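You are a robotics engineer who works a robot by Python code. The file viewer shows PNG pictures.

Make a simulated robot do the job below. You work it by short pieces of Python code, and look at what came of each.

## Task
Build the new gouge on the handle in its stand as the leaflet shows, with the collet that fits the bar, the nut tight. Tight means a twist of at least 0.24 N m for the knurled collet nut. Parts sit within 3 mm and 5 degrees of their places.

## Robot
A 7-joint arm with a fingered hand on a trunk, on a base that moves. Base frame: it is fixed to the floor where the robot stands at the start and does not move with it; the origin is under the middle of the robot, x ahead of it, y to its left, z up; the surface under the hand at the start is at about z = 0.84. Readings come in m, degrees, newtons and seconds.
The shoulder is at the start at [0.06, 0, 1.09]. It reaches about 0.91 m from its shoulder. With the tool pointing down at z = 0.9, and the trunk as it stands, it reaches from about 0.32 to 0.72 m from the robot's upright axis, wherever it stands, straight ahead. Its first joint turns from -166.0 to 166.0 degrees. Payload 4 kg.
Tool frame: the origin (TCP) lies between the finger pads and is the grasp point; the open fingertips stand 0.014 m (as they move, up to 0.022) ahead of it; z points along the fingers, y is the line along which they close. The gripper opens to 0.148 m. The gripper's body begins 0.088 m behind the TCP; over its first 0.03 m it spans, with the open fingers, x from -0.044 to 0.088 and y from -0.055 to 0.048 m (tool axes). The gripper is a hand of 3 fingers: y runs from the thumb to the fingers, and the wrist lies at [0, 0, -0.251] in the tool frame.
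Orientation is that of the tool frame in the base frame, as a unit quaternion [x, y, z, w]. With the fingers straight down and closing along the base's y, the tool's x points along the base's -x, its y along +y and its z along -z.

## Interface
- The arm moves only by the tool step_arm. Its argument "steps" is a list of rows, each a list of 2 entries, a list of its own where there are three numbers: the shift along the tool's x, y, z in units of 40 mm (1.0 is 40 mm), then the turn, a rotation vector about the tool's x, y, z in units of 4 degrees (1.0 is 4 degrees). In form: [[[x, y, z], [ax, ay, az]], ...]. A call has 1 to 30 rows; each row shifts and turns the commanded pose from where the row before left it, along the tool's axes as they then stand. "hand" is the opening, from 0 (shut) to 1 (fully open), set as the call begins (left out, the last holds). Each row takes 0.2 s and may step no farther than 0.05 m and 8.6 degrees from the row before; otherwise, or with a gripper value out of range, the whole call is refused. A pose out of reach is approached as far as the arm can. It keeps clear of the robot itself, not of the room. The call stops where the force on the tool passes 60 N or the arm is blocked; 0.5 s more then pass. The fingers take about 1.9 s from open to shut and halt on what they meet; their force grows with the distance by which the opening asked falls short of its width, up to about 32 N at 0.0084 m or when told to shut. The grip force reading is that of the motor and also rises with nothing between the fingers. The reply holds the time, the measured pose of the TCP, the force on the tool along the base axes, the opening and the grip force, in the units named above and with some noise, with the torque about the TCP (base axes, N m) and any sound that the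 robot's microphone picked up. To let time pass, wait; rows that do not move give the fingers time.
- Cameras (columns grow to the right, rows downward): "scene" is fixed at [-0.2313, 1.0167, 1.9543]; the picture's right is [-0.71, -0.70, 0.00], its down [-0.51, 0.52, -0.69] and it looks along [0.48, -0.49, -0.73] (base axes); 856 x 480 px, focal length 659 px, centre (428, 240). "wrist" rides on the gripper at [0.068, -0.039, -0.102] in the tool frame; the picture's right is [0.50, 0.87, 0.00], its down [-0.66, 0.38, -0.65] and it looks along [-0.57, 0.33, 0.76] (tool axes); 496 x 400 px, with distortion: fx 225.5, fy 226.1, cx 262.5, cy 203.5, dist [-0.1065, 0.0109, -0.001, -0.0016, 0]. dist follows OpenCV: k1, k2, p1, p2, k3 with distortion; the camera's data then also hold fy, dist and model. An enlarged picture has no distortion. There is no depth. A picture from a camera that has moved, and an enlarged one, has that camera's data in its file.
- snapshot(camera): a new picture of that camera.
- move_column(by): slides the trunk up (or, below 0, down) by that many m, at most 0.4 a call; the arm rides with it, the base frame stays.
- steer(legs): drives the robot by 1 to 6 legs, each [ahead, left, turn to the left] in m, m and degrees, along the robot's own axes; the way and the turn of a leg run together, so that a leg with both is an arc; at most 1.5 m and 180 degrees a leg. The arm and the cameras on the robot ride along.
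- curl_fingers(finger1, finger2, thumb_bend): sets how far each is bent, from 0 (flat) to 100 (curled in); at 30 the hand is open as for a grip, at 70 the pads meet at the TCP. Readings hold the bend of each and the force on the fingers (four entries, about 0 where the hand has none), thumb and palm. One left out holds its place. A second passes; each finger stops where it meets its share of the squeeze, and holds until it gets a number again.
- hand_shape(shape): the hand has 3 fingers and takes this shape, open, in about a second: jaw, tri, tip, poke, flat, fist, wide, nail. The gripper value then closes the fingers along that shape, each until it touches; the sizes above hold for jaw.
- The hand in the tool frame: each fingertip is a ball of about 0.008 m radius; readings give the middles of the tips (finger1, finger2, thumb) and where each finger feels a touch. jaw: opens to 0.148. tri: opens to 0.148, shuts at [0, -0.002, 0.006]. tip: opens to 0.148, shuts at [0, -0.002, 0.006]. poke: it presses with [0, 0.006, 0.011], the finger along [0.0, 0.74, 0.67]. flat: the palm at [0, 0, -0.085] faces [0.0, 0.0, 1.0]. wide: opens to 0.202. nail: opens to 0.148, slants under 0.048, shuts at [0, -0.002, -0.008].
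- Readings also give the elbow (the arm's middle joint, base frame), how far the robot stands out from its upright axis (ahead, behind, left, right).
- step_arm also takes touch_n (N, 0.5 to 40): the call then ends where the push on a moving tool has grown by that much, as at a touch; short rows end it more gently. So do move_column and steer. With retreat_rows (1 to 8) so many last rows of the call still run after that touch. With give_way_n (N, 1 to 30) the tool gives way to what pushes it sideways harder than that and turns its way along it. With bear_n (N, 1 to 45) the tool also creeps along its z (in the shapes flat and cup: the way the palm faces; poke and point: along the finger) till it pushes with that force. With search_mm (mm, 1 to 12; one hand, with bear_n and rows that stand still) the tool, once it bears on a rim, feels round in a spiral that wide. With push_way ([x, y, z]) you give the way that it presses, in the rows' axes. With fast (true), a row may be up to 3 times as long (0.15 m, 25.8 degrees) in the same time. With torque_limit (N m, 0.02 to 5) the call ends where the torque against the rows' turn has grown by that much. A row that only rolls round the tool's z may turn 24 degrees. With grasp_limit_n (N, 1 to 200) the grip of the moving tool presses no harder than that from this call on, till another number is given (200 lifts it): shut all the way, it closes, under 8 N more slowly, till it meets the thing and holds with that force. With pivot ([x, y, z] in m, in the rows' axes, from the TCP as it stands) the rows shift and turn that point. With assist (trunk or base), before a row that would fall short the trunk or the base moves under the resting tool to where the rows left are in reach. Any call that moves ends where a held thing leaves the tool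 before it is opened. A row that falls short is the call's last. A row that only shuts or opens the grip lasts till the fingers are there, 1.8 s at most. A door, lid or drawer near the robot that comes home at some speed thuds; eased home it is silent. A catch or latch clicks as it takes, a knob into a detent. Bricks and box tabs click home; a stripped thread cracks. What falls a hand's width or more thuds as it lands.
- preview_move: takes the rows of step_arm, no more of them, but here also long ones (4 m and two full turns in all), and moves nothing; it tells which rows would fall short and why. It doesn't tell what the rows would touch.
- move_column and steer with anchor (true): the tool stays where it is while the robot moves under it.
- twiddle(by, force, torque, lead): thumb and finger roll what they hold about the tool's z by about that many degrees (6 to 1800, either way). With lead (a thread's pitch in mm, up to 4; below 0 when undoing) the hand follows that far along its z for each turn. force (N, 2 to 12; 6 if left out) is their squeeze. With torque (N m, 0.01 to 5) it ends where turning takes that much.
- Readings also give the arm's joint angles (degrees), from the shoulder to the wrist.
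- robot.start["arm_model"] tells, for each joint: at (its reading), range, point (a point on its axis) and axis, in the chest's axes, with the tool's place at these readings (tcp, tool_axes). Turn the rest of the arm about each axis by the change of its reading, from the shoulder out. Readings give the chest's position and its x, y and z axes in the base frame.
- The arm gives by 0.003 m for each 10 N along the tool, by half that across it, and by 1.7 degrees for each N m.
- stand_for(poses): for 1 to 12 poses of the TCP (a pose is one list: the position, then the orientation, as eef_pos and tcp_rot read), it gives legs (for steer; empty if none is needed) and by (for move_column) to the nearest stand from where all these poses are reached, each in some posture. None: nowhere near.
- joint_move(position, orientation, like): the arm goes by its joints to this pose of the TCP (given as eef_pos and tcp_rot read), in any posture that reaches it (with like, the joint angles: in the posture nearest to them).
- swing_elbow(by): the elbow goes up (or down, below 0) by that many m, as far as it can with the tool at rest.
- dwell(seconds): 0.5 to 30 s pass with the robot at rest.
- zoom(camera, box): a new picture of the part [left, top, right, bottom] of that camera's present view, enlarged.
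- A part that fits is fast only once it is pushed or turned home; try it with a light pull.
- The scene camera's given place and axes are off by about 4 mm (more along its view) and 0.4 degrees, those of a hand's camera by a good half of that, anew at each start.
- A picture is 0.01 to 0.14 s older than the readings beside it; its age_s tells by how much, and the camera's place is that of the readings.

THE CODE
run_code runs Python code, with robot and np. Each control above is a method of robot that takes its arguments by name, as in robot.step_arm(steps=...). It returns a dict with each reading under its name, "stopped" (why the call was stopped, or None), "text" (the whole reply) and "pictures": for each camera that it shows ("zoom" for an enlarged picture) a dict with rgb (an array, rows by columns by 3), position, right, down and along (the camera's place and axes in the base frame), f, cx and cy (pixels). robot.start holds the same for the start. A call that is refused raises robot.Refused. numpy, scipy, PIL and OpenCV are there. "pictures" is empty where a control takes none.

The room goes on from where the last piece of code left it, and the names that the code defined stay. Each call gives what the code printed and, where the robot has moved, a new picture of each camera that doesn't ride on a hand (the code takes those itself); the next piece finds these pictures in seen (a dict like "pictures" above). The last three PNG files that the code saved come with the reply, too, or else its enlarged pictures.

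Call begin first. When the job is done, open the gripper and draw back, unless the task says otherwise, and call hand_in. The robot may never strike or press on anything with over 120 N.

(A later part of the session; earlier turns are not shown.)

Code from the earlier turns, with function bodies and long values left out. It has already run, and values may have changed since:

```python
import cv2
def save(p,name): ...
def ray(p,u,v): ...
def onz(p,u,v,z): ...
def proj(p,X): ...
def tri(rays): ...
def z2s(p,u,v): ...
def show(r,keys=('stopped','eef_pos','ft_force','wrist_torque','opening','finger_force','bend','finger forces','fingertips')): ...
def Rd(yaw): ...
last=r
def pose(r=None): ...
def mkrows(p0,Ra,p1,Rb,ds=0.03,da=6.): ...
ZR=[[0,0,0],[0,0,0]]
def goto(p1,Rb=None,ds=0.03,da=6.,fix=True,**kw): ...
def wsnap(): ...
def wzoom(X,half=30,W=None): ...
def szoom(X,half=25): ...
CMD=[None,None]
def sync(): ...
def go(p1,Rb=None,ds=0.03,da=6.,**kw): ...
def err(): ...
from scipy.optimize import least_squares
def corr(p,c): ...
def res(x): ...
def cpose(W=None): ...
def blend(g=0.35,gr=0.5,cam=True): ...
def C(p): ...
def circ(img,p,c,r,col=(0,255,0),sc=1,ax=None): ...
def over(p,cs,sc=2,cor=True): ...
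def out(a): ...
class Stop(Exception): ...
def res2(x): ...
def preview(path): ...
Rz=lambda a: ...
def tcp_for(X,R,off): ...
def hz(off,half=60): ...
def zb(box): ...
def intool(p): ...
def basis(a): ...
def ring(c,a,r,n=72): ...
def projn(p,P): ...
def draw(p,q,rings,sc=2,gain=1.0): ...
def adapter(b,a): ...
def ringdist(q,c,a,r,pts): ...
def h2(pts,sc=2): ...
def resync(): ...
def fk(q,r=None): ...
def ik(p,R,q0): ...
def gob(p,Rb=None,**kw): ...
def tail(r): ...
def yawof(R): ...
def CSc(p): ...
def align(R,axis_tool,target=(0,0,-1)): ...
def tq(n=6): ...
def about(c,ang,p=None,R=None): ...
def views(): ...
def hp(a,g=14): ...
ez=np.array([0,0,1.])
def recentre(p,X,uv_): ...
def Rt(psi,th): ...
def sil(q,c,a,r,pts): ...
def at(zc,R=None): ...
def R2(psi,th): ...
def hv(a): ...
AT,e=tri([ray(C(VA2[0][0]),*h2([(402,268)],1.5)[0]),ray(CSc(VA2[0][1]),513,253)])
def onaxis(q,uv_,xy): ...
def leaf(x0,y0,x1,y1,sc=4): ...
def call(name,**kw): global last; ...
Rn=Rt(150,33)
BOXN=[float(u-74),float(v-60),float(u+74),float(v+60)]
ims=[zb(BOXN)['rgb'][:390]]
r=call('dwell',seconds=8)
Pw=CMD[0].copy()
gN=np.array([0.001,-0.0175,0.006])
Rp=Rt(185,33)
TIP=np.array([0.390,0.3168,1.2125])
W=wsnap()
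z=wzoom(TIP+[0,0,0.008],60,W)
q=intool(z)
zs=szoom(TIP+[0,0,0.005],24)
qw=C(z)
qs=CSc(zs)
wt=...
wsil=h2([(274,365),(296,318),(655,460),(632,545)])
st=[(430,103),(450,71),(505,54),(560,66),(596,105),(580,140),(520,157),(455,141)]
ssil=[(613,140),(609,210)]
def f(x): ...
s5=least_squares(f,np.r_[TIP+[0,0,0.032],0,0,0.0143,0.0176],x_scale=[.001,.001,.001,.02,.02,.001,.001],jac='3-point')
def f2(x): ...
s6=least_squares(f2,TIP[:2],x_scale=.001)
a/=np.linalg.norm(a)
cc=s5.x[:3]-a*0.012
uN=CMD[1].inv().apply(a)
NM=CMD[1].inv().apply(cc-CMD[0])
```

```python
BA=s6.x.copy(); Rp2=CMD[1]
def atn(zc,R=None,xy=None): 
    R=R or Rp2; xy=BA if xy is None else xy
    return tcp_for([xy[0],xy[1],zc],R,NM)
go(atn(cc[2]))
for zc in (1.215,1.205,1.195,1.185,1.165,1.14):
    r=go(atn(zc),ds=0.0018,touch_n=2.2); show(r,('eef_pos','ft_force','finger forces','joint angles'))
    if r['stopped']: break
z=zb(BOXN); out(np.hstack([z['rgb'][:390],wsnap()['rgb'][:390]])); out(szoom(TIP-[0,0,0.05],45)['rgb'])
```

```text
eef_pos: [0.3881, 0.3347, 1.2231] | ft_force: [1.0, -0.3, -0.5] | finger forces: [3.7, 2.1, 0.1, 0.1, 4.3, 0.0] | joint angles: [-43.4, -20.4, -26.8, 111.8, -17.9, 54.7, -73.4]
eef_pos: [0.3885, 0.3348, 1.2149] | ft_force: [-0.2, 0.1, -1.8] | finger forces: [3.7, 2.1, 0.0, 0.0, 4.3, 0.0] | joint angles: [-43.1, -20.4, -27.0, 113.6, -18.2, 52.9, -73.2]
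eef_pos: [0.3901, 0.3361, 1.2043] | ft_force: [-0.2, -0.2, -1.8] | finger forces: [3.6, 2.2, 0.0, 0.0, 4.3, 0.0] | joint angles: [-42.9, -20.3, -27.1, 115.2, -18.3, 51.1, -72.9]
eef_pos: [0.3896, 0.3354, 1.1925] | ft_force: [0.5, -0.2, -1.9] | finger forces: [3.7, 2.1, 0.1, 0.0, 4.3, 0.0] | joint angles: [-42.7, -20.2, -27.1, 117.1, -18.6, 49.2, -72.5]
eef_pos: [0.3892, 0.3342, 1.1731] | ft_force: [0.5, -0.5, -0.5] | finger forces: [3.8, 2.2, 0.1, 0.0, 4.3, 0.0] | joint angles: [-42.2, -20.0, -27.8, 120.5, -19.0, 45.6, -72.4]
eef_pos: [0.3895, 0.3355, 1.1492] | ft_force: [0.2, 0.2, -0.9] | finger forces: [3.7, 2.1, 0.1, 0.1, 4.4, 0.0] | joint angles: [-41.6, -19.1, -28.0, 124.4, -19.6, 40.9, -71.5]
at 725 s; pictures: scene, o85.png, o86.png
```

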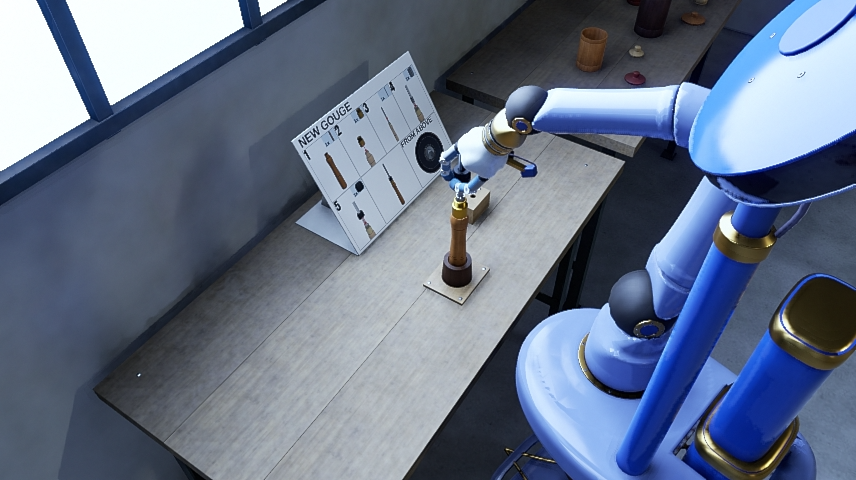

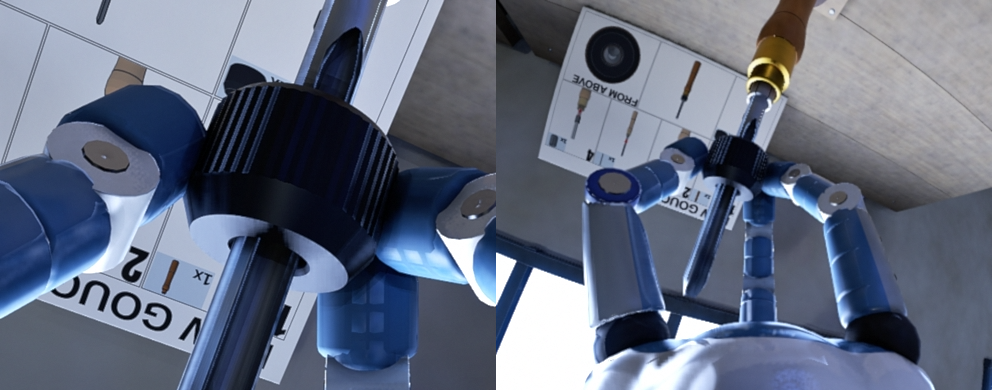

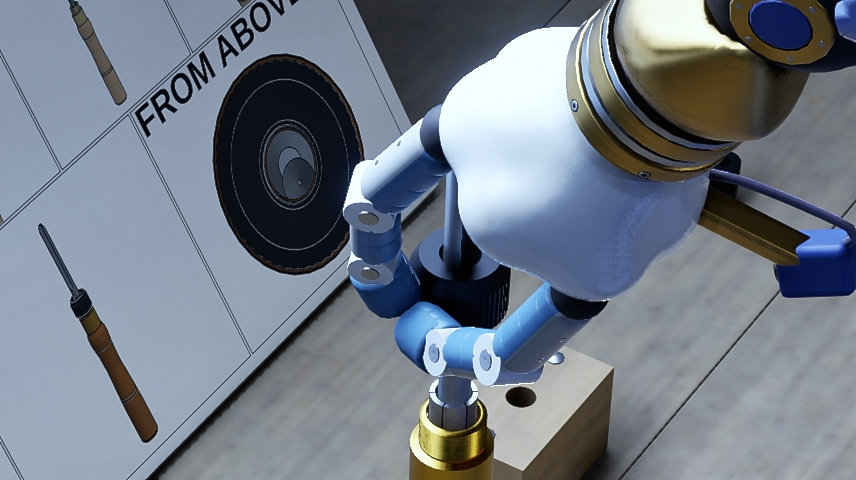

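```python
BA=np.array([0.3908,0.3158])
for zc in (1.12,1.105,1.097,1.091,1.086,1.080,1.075):
    r=go(atn(zc),ds=0.0012,touch_n=2.5); show(r,('eef_pos','ft_force','finger forces'))
    if r['stopped']: break
r=call('dwell',seconds=0.8); show(r,('mean force','eef_pos','touch')); print(pose()[0]+Rp2.apply(NM), cpose()[0]+Rp2.apply(NM))
z=zb(BOXN); W=wsnap(); z2=wzoom(AT,60,W); out(np.hstack([z['rgb'][:390],z2['rgb'][:390]])); out(szoom(AT,25)['rgb'])
```

```text
eef_pos: [0.3879, 0.3356, 1.1278] | ft_force: [0.9, 0.2, -1.3] | finger forces: [3.6, 2.0, 0.0, 0.0, 4.4, 0.0]
eef_pos: [0.3892, 0.3351, 1.1113] | ft_force: [0.2, 1.1, -0.5] | finger forces: [3.7, 2.1, 0.1, 0.0, 4.3, 0.0]
eef_pos: [0.3886, 0.3353, 1.104] | ft_force: [0.2, -0.2, -1.9] | finger forces: [3.7, 1.5, 0.1, 0.0, 4.2, 0.0]
eef_pos: [0.3904, 0.3345, 1.0984] | ft_force: [0.9, 0.2, -2.2] | finger forces: [3.7, 1.5, 0.1, 0.0, 4.2, 0.1]
eef_pos: [0.3891, 0.3354, 1.0928] | ft_force: [-0.4, 0.4, -0.8] | finger forces: [3.8, 1.2, 0.0, 0.0, 4.3, 0.0]
STOPPED stopped in row 3: the force on the tool changed by as much as was asked; the commanded pose now lies on the row's line, as far along as the tool got
eef_pos: [0.3898, 0.3347, 1.092] | ft_force: [-0.3, -0.7, 1.4] | finger forces: [2.8, 0.0, 0.0, 0.1, 2.9, 0.1]
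mean force: [0.18, -0.31, 1.29] | eef_pos: [0.3885, 0.3343, 1.0927] | touch: [[0.0058, -0.0002, 0.0062], [-0.0038, 0.0003, 0.0039], [-0.0004, -0.0349, 0.0058]]
[0.3913 0.315  1.0856] [0.3898 0.315  1.085 ]
at 738 s; pictures: scene, o87.png, o88.png
```

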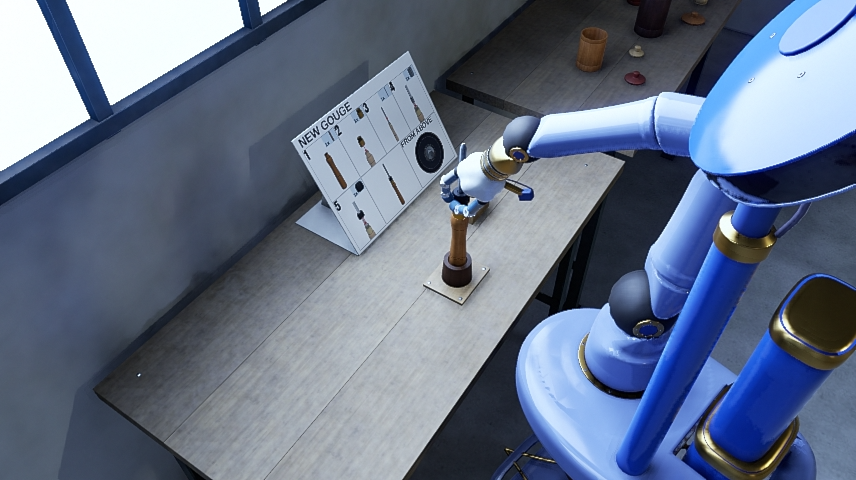

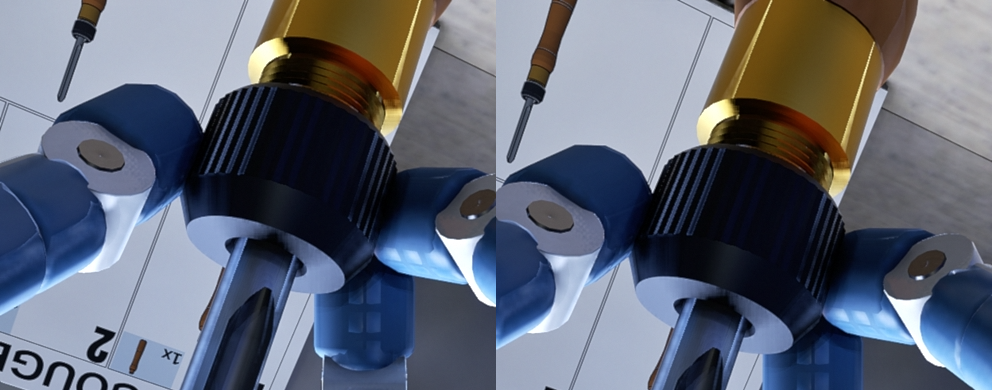

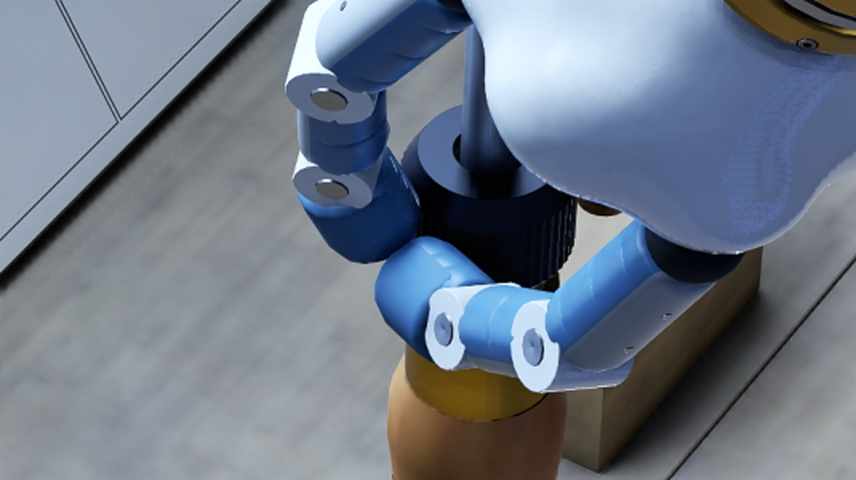

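```python
def path(poses,**kw):
    p0,Ra=CMD; rows=[]; 
    for p,R in poses:
        rows+=mkrows(p0,Ra,p,R,ds=0.045,da=8.5); p0,Ra=p,R
    assert len(rows)<=30
    r=call('step_arm',steps=rows,**kw)
    sh=[l for l in r['text'].splitlines() if 'short' in l or 'reach' in l]
    if r['stopped'] or sh:
        print('STOPPED',r['stopped'],sh); CMD[0],CMD[1]=pose(r); r['stopped']=r['stopped'] or 'short'
    else: CMD[0],CMD[1]=p0,Ra
    return r
def axtq(n=4,ax=ez,off=None):
    T=[];Fm=[]
    for i in range(n):
        r=call('step_arm',steps=[ZR]); T.append(r['wrist_torque']); Fm.append(r['ft_force'])
    T=np.mean(T,0);Fm=np.mean(Fm,0); d=-CMD[1].apply(NM if off is None else off)
    return round(float((T+np.cross(d,Fm))@ax),3),Fm.round(1)
CMD[0]=atn(1.0848); CMD[1]=Rp2; blend(0.3,0.3)
call('step_arm',steps=[ZR],grasp_limit_n=10)
r=call('curl_fingers',thumb_bend=55); r=call('dwell',seconds=0.7); show(r,('bend','finger forces','touch','mean force'))
go(CMD[0]-[0,0,0.0008]); print(axtq())
cN=CMD[0]+CMD[1].apply(NM); psi=185
for k in range(5):
    P_,R_=CMD
    r=path([about(cN,-4*i,P_,R_) for i in range(1,7)],torque_limit=0.15); psi-=24
    print(psi,axtq(),last['finger forces'],last['joint angles'],(pose()[0]+CMD[1].apply(NM)))
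    if r['stopped']: break
z=zb(BOXN); W=wsnap(); z2=wzoom(AT,60,W); out(np.hstack([z['rgb'][:390],z2['rgb'][:390]])); out(szoom(AT+[0,0,0.02],35)['rgb'])
```

```text
bend: [69.0, 69.0, 55.0] | finger forces: [4.4, 5.1, 0.0, 0.1, 7.8, 0.1] | touch: [[0.0064, 0.0023, 0.0066], [-0.0062, 0.0007, 0.0035], [0.0001, -0.0332, 0.0071]] | mean force: [0.2, -0.61, 2.0]
(-0.002, array([ 0.3, -0.4,  2.8]))
161 (0.048, array([-0.5,  0.4,  3.6])) [4.6, 5.4, 0.1, 0.0, 7.6, 0.0] [-30.1, -8.9, -12.0, 128.2, -35.9, 38.3, -29.2] [0.3911 0.3134 1.0841]
137 (0.006, array([-0.4, -0.4,  0.8])) [4.3, 5.2, 0.1, 0.0, 7.5, 0.0] [-29.6, -0.5, -7.0, 119.6, -38.8, 53.0, -3.0] [0.3898 0.3158 1.0857]
113 (0.031, array([-0.5, -0.2,  1. ])) [4.3, 5.4, 0.0, 0.1, 7.4, 0.0] [-29.8, 8.9, -7.4, 108.4, -35.5, 67.0, 15.0] [0.3922 0.3152 1.0842]
89 (0.03, array([-0.3, -0. ,  1. ])) [4.1, 5.8, 0.0, 0.0, 7.5, 0.0] [-28.7, 17.6, -10.0, 96.6, -28.5, 79.4, 28.3] [0.3911 0.3169 1.0862]
65 (0.021, array([-0.6,  0.3,  0.5])) [4.2, 5.6, 0.0, 0.0, 7.5, 0.1] [-26.1, 25.5, -13.6, 85.3, -20.2, 91.0, 41.1] [0.3908 0.3169 1.0854]
at 757 s; pictures: scene, o89.png, o90.png
```

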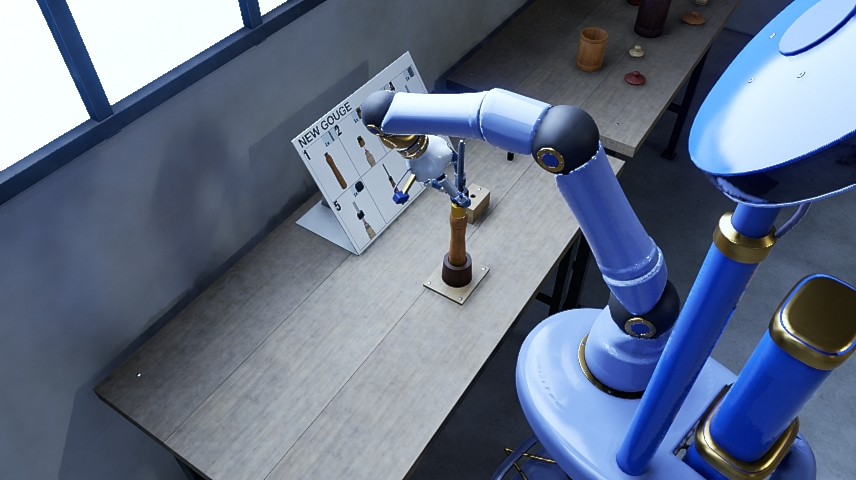

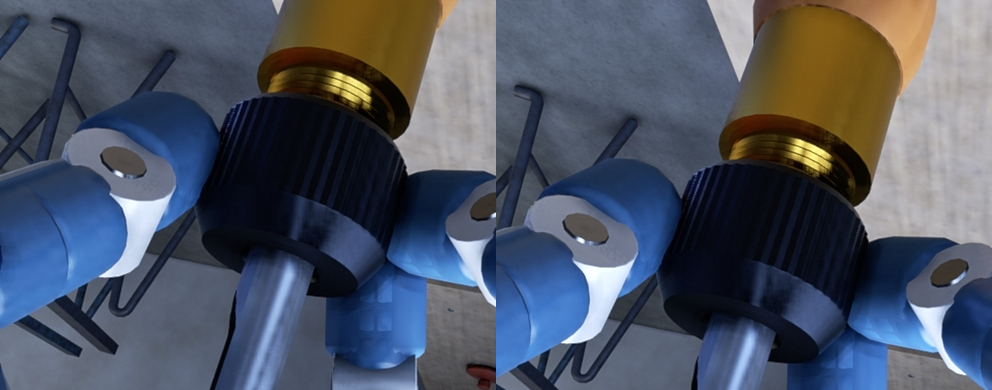

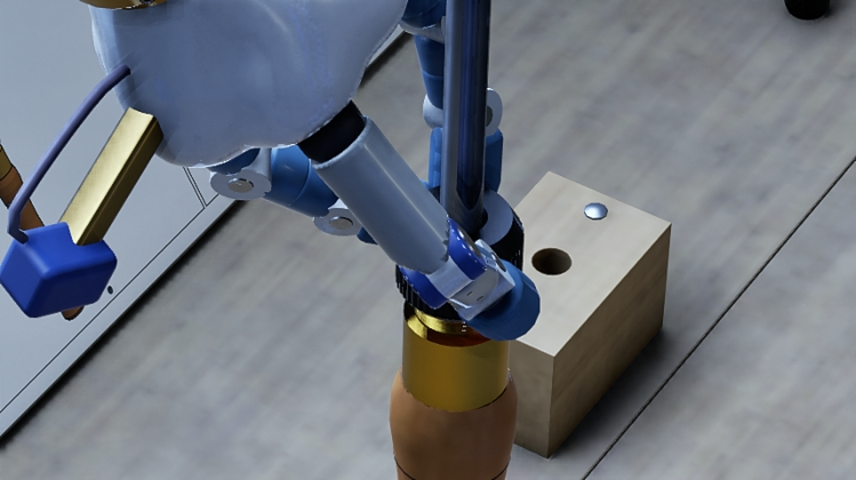

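```python
Pk=CMD[0].copy()
for i in range(5):
    r=go(CMD[0]+[0,0,0.0007]); r=call('dwell',seconds=0.6); show(r,('mean force','finger forces'))
    if r['mean force'][2]<-2.6: break
z=zb(BOXN); go(Pk,ds=0.001); r=call('dwell',seconds=0.6); show(r,('mean force','finger forces'))
out(np.hstack([z['rgb'][:390],zb(BOXN)['rgb'][:390]]))
```

```text
mean force: [-0.07, 0.46, -1.74] | finger forces: [4.1, 5.6, 0.0, 0.0, 7.2, 0.0]
mean force: [-0.18, 0.14, -1.82] | finger forces: [4.1, 5.5, 0.0, 0.1, 7.3, 0.1]
mean force: [-0.17, 0.15, -1.57] | finger forces: [4.0, 5.4, 0.0, 0.1, 7.3, 0.1]
mean force: [-0.06, 0.47, -2.12] | finger forces: [4.2, 5.5, 0.1, 0.0, 7.2, 0.0]
mean force: [-0.1, 0.17, -5.24] | finger forces: [4.0, 5.7, 0.0, 0.1, 7.1, 0.0]
mean force: [-0.18, -0.33, -0.25] | finger forces: [3.9, 6.1, 0.0, 0.0, 7.3, 0.1]
at 763 s; pictures: scene, o91.png
```

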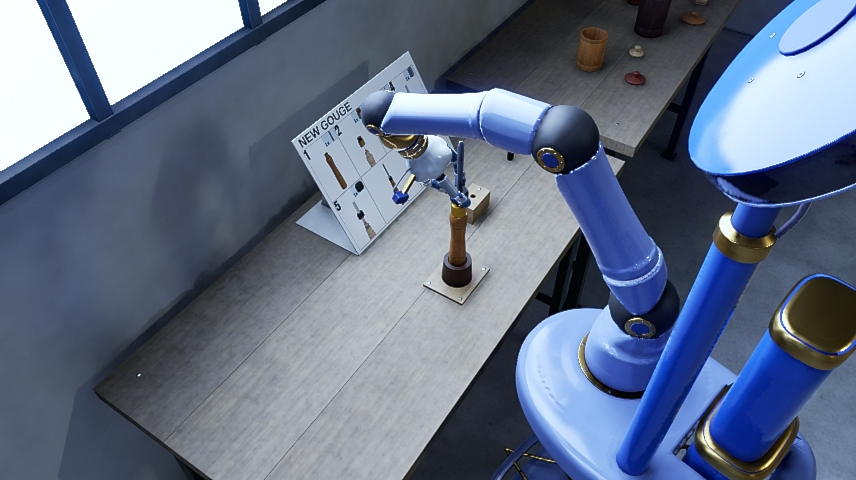

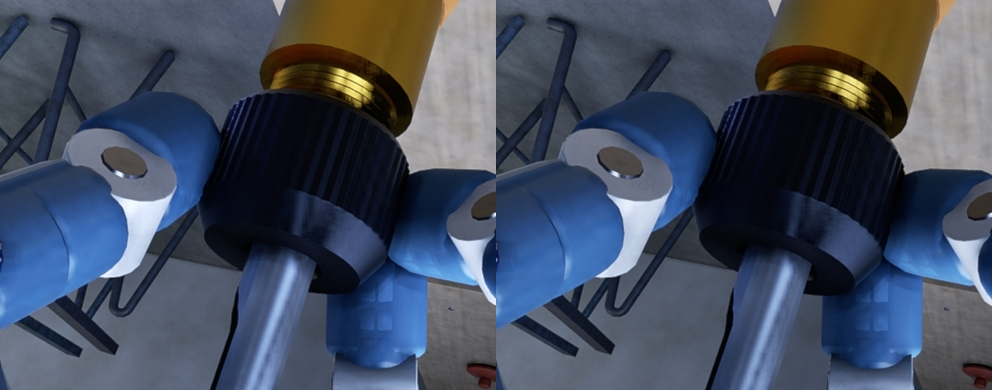

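```python
TH=33; AXY=np.array([0.3908,0.3160]); ZN=1.0835
NM=np.array([0.0,-0.0185,0.006]); NO=np.array([0.0,-0.0255,0.006])
def np_(psi,off,z=None,xy=None,th=None):
    R=Rt(psi,th or TH); xy=AXY if xy is None else xy
    return tcp_for([xy[0],xy[1],ZN if z is None else z],R,off),R
def chk(r):
    if r['stopped']: raise Stop(r['stopped'])
    return r
def release(psi):
    call('curl_fingers',finger1=69.5,finger2=69.5,thumb_bend=43); call('step_arm',steps=[ZR])
    chk(path([np_(psi,NO)])); call('step_arm',steps=[ZR]); blend()
def swing(a,b):
    n=int(np.ceil(abs(b-a)/6))
    chk(path([np_(a+(b-a)*i/n,NO) for i in range(1,n+1)])); call('step_arm',steps=[ZR]); blend()
def look(tag=''):
    W=wsnap(); z=wzoom([AXY[0],AXY[1],1.08],55,W); zs=szoom([AXY[0],AXY[1],1.09],26)
    return np.hstack([np.clip(z['rgb'][:390]*1.3,0,255).astype(np.uint8),zs['rgb'][50:440,280:680]]),z,zs
release(65); show(last,('finger forces','bend')); i1,z1,zs1=look()
swing(65,185); show(last,('finger forces','joint angles','elbow')); i2,z2,zs2=look()
out(np.vstack([i1,i2]))
```

```text
finger forces: [0.0, 0.0, 0.0, 0.1, 0.0, 0.0] | bend: [69.0, 69.0, 44.0]
finger forces: [0.0, 0.0, 0.0, 0.1, 0.0, 0.1] | joint angles: [-35.4, -15.1, -23.5, 133.2, -19.9, 28.8, -69.1] | elbow: [-0.0454, 0.2515, 1.4235]
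at 770 s; pictures: scene, o92.png
```

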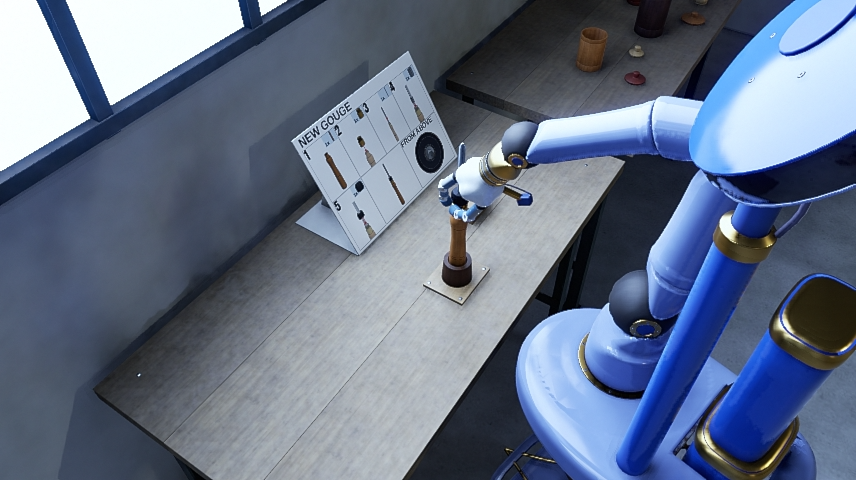

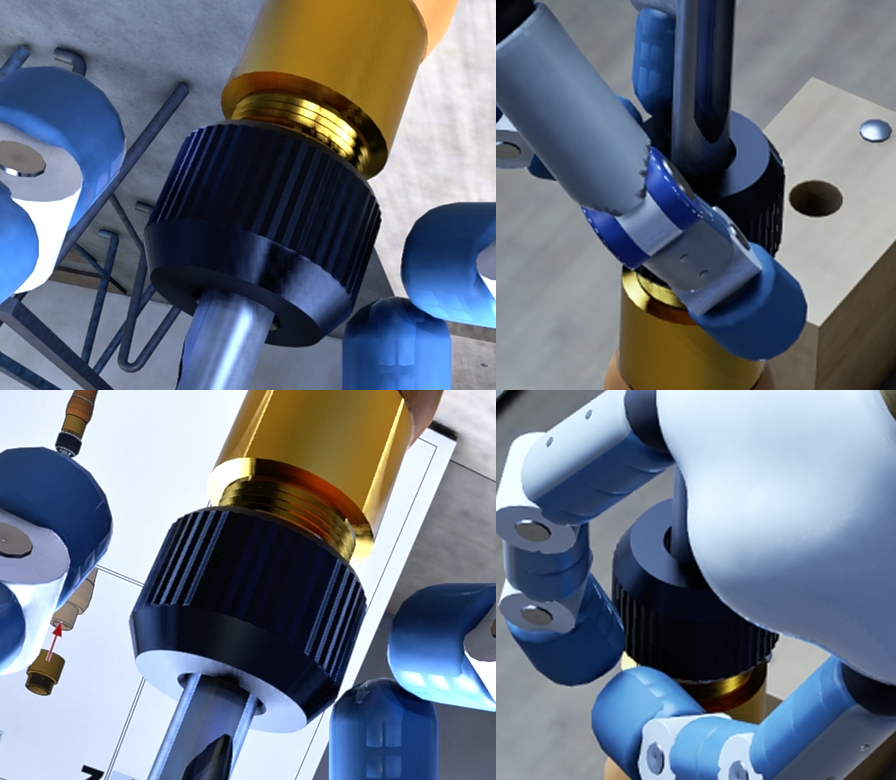

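```python
print(tri([ray(C(z1),237,305),ray(C(z2),222,301)]))
def grip(psi,b=55.5,push=0.002):
    chk(path([np_(psi,NM+[0,-0.002,0])]))
    call('curl_fingers',thumb_bend=50); call('curl_fingers',thumb_bend=b); call('step_arm',steps=[ZR]*2)
    chk(path([np_(psi,NM,ZN-push)])); r=call('dwell',seconds=0.5); show(r,('bend','finger forces','touch','mean force'))
def turn(a,b,push=0.002,lim=0.15,seg=30):
    psi=a
    while psi>b+1e-6:
        e=max(b,psi-seg); n=int(np.ceil((psi-e)/5))
        r=path([np_(psi+(e-psi)*i/n,NM,ZN-push-0.0015*(a-e)/360) for i in range(1,n+1)],torque_limit=lim); psi=e
        print('  ',psi,axtq(3),last['finger forces'][:2],last['finger forces'][4])
        if r['stopped']: return False
    return True
ims=[]
for k in range(2):
    grip(185); ok=turn(185,65)
    if not ok: break
    ZN-=0.0004
    release(65); ims.append(look()[0]); swing(65,185)
out(np.vstack(ims+[look()[0]]))
```

```text
(array([0.3934, 0.3166, 1.0964]), [0.0005871056503656972, 0.0005871056503657235])
bend: [68.0, 66.0, 55.0] | finger forces: [5.2, 2.1, 0.0, 0.1, 8.1, 0.0] | touch: [[0.0058, 0.0022, 0.0091], [-0.0095, 0.0032, 0.0047], [-0.0001, -0.0326, 0.0063]] | mean force: [0.06, -0.18, 4.06]
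   155 (0.024, array([-0.3, -0.2,  4.5])) [5.4, 2.0] 7.3
   125 (0.026, array([0.2, 0.4, 2.6])) [5.4, 2.1] 7.0
   95 (0.02, array([0. , 0.2, 1.3])) [5.0, 2.3] 7.0
   65 (0.036, array([0.3, 0.4, 4.3])) [5.2, 2.5] 7.4
bend: [67.0, 65.0, 56.0] | finger forces: [4.9, 2.4, 0.0, 0.0, 7.6, 0.0] | touch: [[0.0069, 0.0053, 0.008], [-0.0097, 0.0028, 0.0071], [-0.0002, -0.0297, 0.0069]] | mean force: [-0.1, -0.53, 5.27]
   155 (0.048, array([-0.5, -0.3,  3.6])) [5.0, 2.6] 7.3
   125 (0.024, array([-0.3,  0. ,  2.6])) [5.0, 2.6] 7.2
   95 (0.026, array([ 0.1, -0. ,  3.5])) [4.8, 2.7] 7.2
   65 (0.035, array([-0.1,  0.7,  3.4])) [4.7, 2.9] 7.2
at 813 s; pictures: scene, o93.png
```

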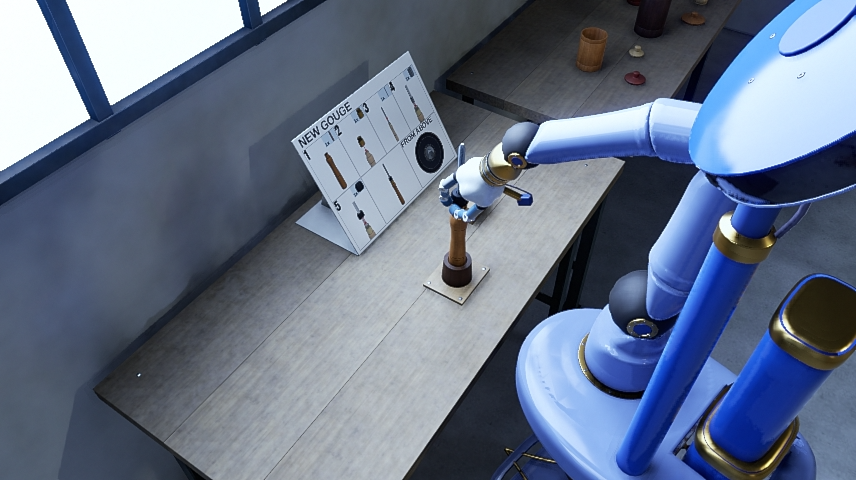

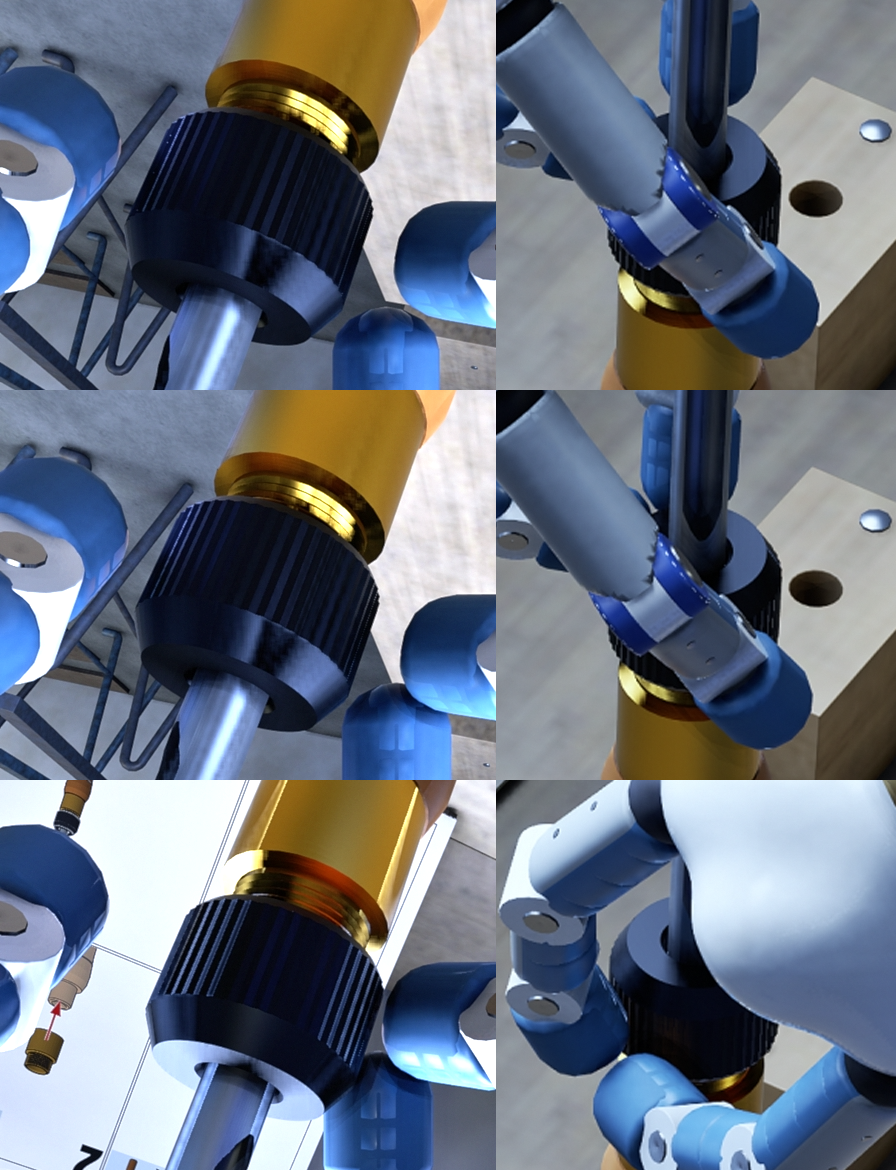

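```python
AXY=np.array([0.3922,0.3168])
chk(path([np_(185,NO)]))
ims=[]
for k in range(3):
    grip(185,push=0.0025); ok=turn(185,65,push=0.0025,seg=60)
    if not ok: break
    ZN-=0.0005
    release(65); ims.append(look()[0]); swing(65,185)
out(np.vstack(ims)); print(ZN)
```

```text
bend: [69.0, 70.0, 54.0] | finger forces: [6.0, 3.7, 0.0, 0.1, 9.0, 0.1] | touch: [[0.0086, 0.0011, 0.0054], [-0.0054, -0.0001, 0.004], [-0.0006, -0.0325, 0.0065]] | mean force: [0.11, 0.26, 4.0]
   125 (0.029, array([-0.3, -0.4,  0.6])) [5.4, 3.3] 8.7
   65 (0.026, array([-0.6,  0.3,  4.1])) [5.4, 3.4] 9.0
bend: [68.0, 69.0, 54.0] | finger forces: [2.4, 0.8, 0.0, 0.0, 3.1, 0.1] | touch: [[0.0062, 0.0029, 0.0082], [-0.0063, 0.002, 0.0059], [0.0005, -0.0305, 0.0062]] | mean force: [0.33, 0.01, 3.13]
   125 (0.011, array([0.1, 0.1, 0.5])) [2.9, 1.5] 4.2
   65 (0.012, array([ 0.4,  0.2, -0.1])) [1.7, 1.0] 2.2
bend: [69.0, 70.0, 54.0] | finger forces: [6.4, 2.0, 0.0, 0.1, 8.3, 0.1] | touch: [[0.0075, 0.0018, 0.0074], [-0.0114, -0.0008, 0.0059], [0.0009, -0.0329, 0.0054]] | mean force: [-0.32, 0.52, 3.35]
   125 (0.039, array([-1. ,  0.2,  4.2])) [6.3, 2.4] 8.5
   65 (0.037, array([-0.4,  0.3,  2.6])) [5.6, 4.1] 9.8
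1.0812000000000002
at 871 s; pictures: scene, o94.png
```

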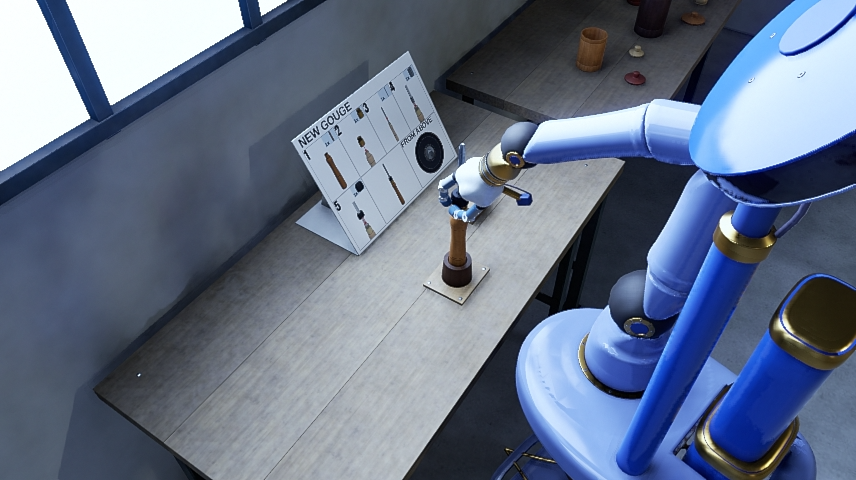

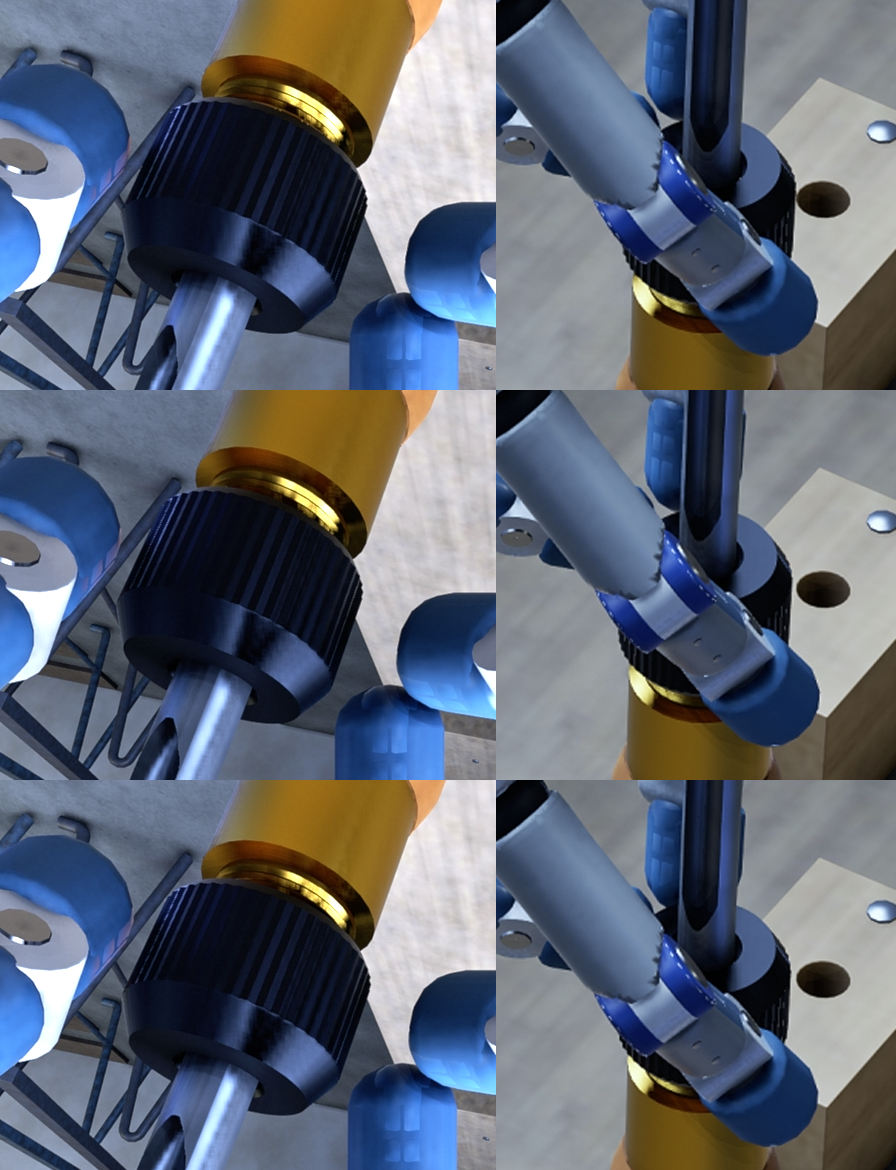

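```python
ims=[]
for k in range(2):
    grip(185,b=56,push=0.0025); ok=turn(185,65,push=0.0025,seg=40)
    if not ok: break
    ZN-=0.0004
    release(65); ims.append(look()[0]); swing(65,185)
out(np.vstack(ims+[look()[0]])); print(ZN)
```

```text
bend: [67.0, 70.0, 55.0] | finger forces: [3.2, 5.0, 0.0, 0.0, 7.9, 0.0] | touch: [[0.0082, 0.0037, 0.0067], [-0.0092, 0.0033, 0.0047], [0.0009, -0.0303, 0.0052]] | mean force: [0.11, -0.38, 3.65]
   145 (0.008, array([-0.4, -0.3,  3.7])) [3.1, 5.1] 7.7
   105 (0.03, array([-0.2,  0.1,  1.3])) [2.9, 5.1] 7.5
   65 (0.03, array([-0.7, -0.2,  0.5])) [2.8, 5.5] 7.3
bend: [69.0, 68.0, 55.0] | finger forces: [5.9, 3.9, 0.1, 0.1, 9.4, 0.0] | touch: [[0.0068, 0.0014, 0.0069], [-0.0079, -0.0002, 0.0047], [0.001, -0.0332, 0.006]] | mean force: [-0.13, -0.33, 4.77]
   145 (0.021, array([-0.3,  0.2,  1.4])) [5.5, 3.6] 9.1
   105 (0.014, array([-0.6, -0.2,  1.6])) [5.9, 3.2] 8.6
   65 (0.031, array([-0.6,  0.6,  0.8])) [5.5, 3.0] 8.2
1.0804000000000002
at 911 s; pictures: scene, o95.png
```

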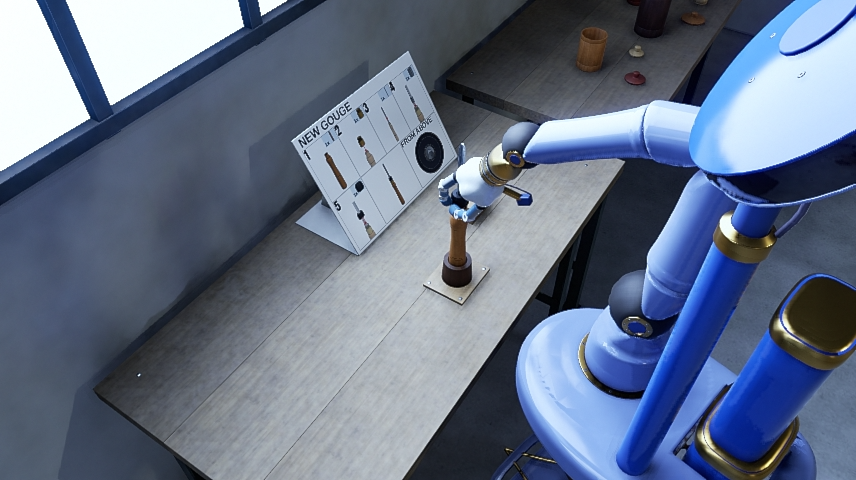

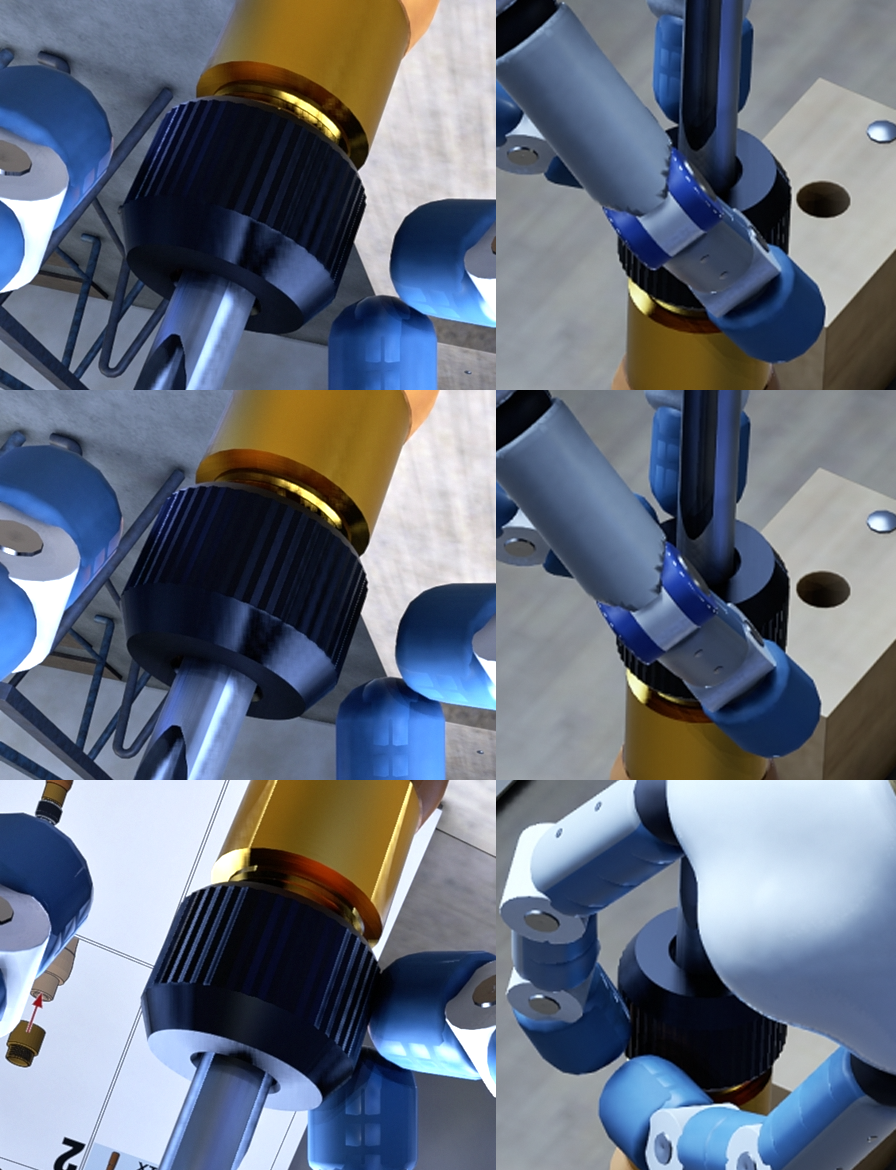

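```python
def brass_axis(z,xy,z0=1.050,z1=1.062,dbg=False):
    q=C(z); im=z['rgb'].astype(np.float32); h,w=im.shape[:2]
    hsv=cv2.cvtColor(cv2.GaussianBlur(z['rgb'],(3,3),0),cv2.COLOR_RGB2HSV)
    m=(hsv[...,0]>=13)&(hsv[...,0]<=32)&(hsv[...,1]>110)&(hsv[...,2]>35)
    vv,uu=np.nonzero(m); D=np.outer((uu-q['cx'])/q['f'],q['right'])+np.outer((vv-q['cy'])/q['f'],q['down'])+q['along']
    o=q['position']; c=np.array(xy)-o[:2]; t=(D[:,:2]@c)/(D[:,:2]**2).sum(1); zz=o[2]+t*D[:,2]
    az=np.arctan2(c[0]*D[:,1]-c[1]*D[:,0],D[:,:2]@c); k=(zz>z0)&(zz<z1)&(np.abs(az)<0.3)
    lo,hi=np.percentile(az[k],[0.4,99.6]); a=np.arctan2(c[1],c[0])+(lo+hi)/2
    return o[:2],np.array([np.cos(a),np.sin(a)]),0.0150/np.sin((hi-lo)/2)
def xy2(obs):
    A=np.zeros((2,2));b=np.zeros(2)
    for o,d,L in obs:
        M=np.eye(2)-np.outer(d,d)*0.98;A+=M;b+=M@(o+d*L)
    return np.linalg.solve(A,b)
im,zA,zsA=look(); oA=brass_axis(zA,AXY); print(oA,oA[0]+oA[1]*oA[2])
swing(185,125); im2,zB,_=look(); oB=brass_axis(zB,AXY); print(oB,oB[0]+oB[1]*oB[2]); show(last,('finger forces',))
swing(125,185); print(xy2([oA,oB]))
c=xy2([oA,oB])
out(np.hstack([draw(zz,C(zz),[(np.r_[c,1.064],ez,0.015),(np.r_[c,1.093],ez,0.0145)],gain=1.3)[:,100:900] for zz in (zA,zB)]))
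```

```text
(array([0.2755, 0.2878]), array([0.9666, 0.2565]), np.float64(0.12416508490288877)) [0.3955 0.3197]
(array([0.3122, 0.4024]), array([ 0.6796, -0.7336]), np.float64(0.12051688084870246)) [0.3941 0.314 ]
finger forces: [0.0, 0.1, 0.0, 0.0, 0.0, 0.0]
[0.3905 0.3182]
at 916 s; pictures: scene, o96.png
```

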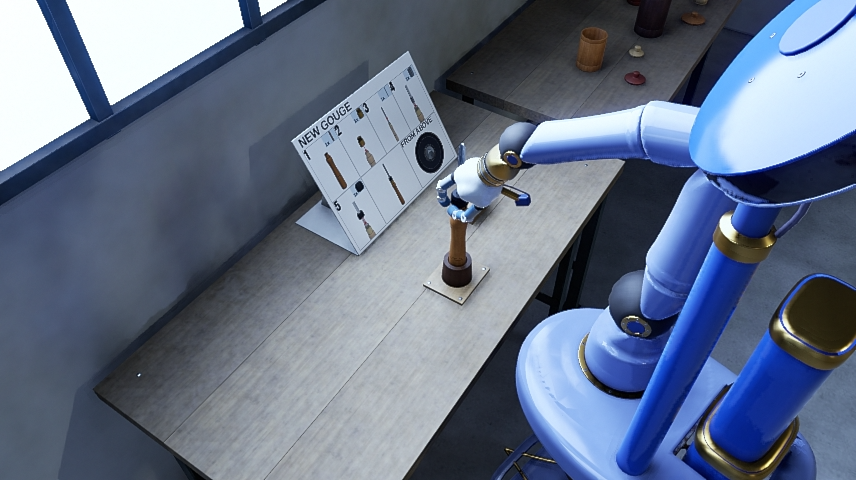

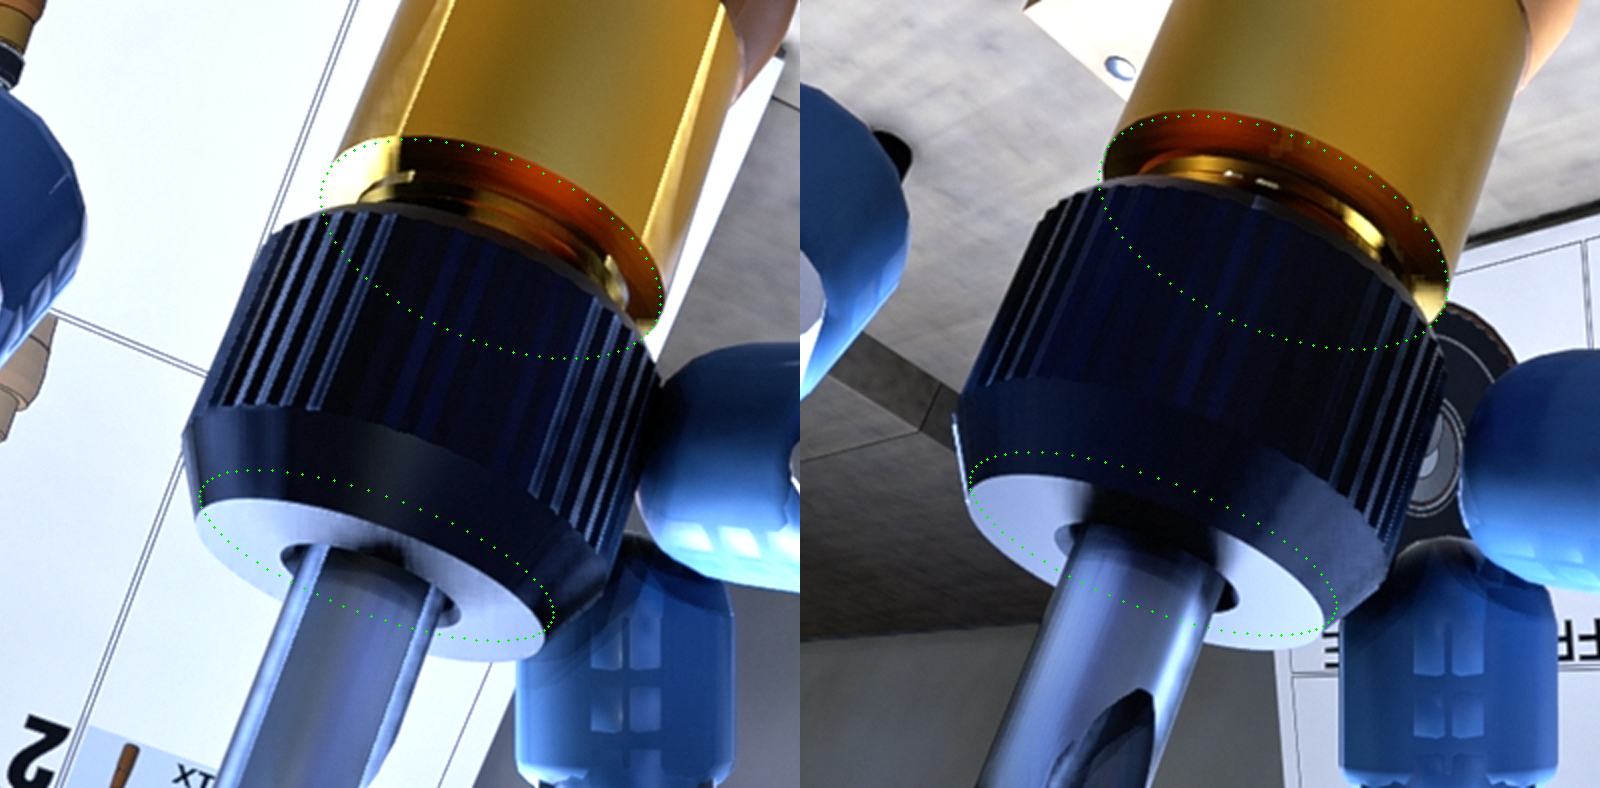

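```python
AXY=c.copy(); ZN=1.0810
chk(path([np_(185,NO)]))
def cycle(push=0.0025,b=56):
    global ZN,AXY
    grip(185,b=b,push=push); ok=turn(185,65,push=push,seg=40)
    if not ok: return None
    ZN-=0.00045
    release(65); im,z1,_=look(); o1=brass_axis(z1,AXY); swing(65,185); _,z2,_=look(); o2=brass_axis(z2,AXY)
    c=xy2([o1,o2]); print('axis',c)
    if np.linalg.norm(c-AXY)<0.005: AXY=0.3*AXY+0.7*c; chk(path([np_(185,NO)]))
    return im
ims=[]
for k in range(3):
    im=cycle()
    if im is None: break
    ims.append(im)
out(np.vstack(ims)); print(ZN)
```

```text
bend: [68.0, 68.0, 56.0] | finger forces: [3.8, 3.8, 0.0, 0.0, 7.4, 0.0] | touch: [[0.0091, 0.0058, 0.0068], [-0.0129, 0.0026, 0.0061], [0.0014, -0.029, 0.0056]] | mean force: [-0.12, -0.62, 3.36]
   145 (0.016, array([0. , 0.4, 0.6])) [2.7, 3.7] 6.0
   105 (0.033, array([-0.1, -0. ,  0.8])) [2.5, 4.2] 5.9
   65 (0.024, array([-0.1, -0.1,  2.6])) [2.3, 2.9] 5.3
axis [0.3901 0.3189]
bend: [69.0, 68.0, 55.0] | finger forces: [6.5, 2.3, 0.0, 0.0, 8.3, 0.1] | touch: [[0.0044, 0.0039, 0.0072], [-0.0085, 0.0022, 0.0037], [0.0002, -0.0316, 0.006]] | mean force: [-0.16, -0.34, 4.96]
   145 (0.019, array([-0.1,  0.2,  3.6])) [4.1, 5.6] 9.0
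   105 (0.032, array([-0.4,  0.9,  3.5])) [5.1, 5.9] 9.2
   65 (0.021, array([-0.6,  0. ,  3.8])) [4.7, 6.3] 8.9
axis [0.3911 0.3185]
bend: [68.0, 68.0, 54.0] | finger forces: [6.8, 1.7, 0.1, 0.1, 8.9, 0.0] | touch: [[0.0065, 0.0018, 0.0059], [-0.0082, 0.0015, 0.0039], [0.0005, -0.0322, 0.0065]] | mean force: [0.26, -0.05, 4.5]
   145 (0.008, array([-0.2, -0.7,  4.2])) [6.8, 1.7] 8.8
   105 (0.023, array([-0.8, -0.2,  4.2])) [6.9, 1.7] 9.0
   65 (0.027, array([-0.7,  0.6,  1.2])) [6.4, 1.9] 8.4
axis [0.3925 0.3193]
1.0796499999999998
at 979 s; pictures: scene, o97.png
```

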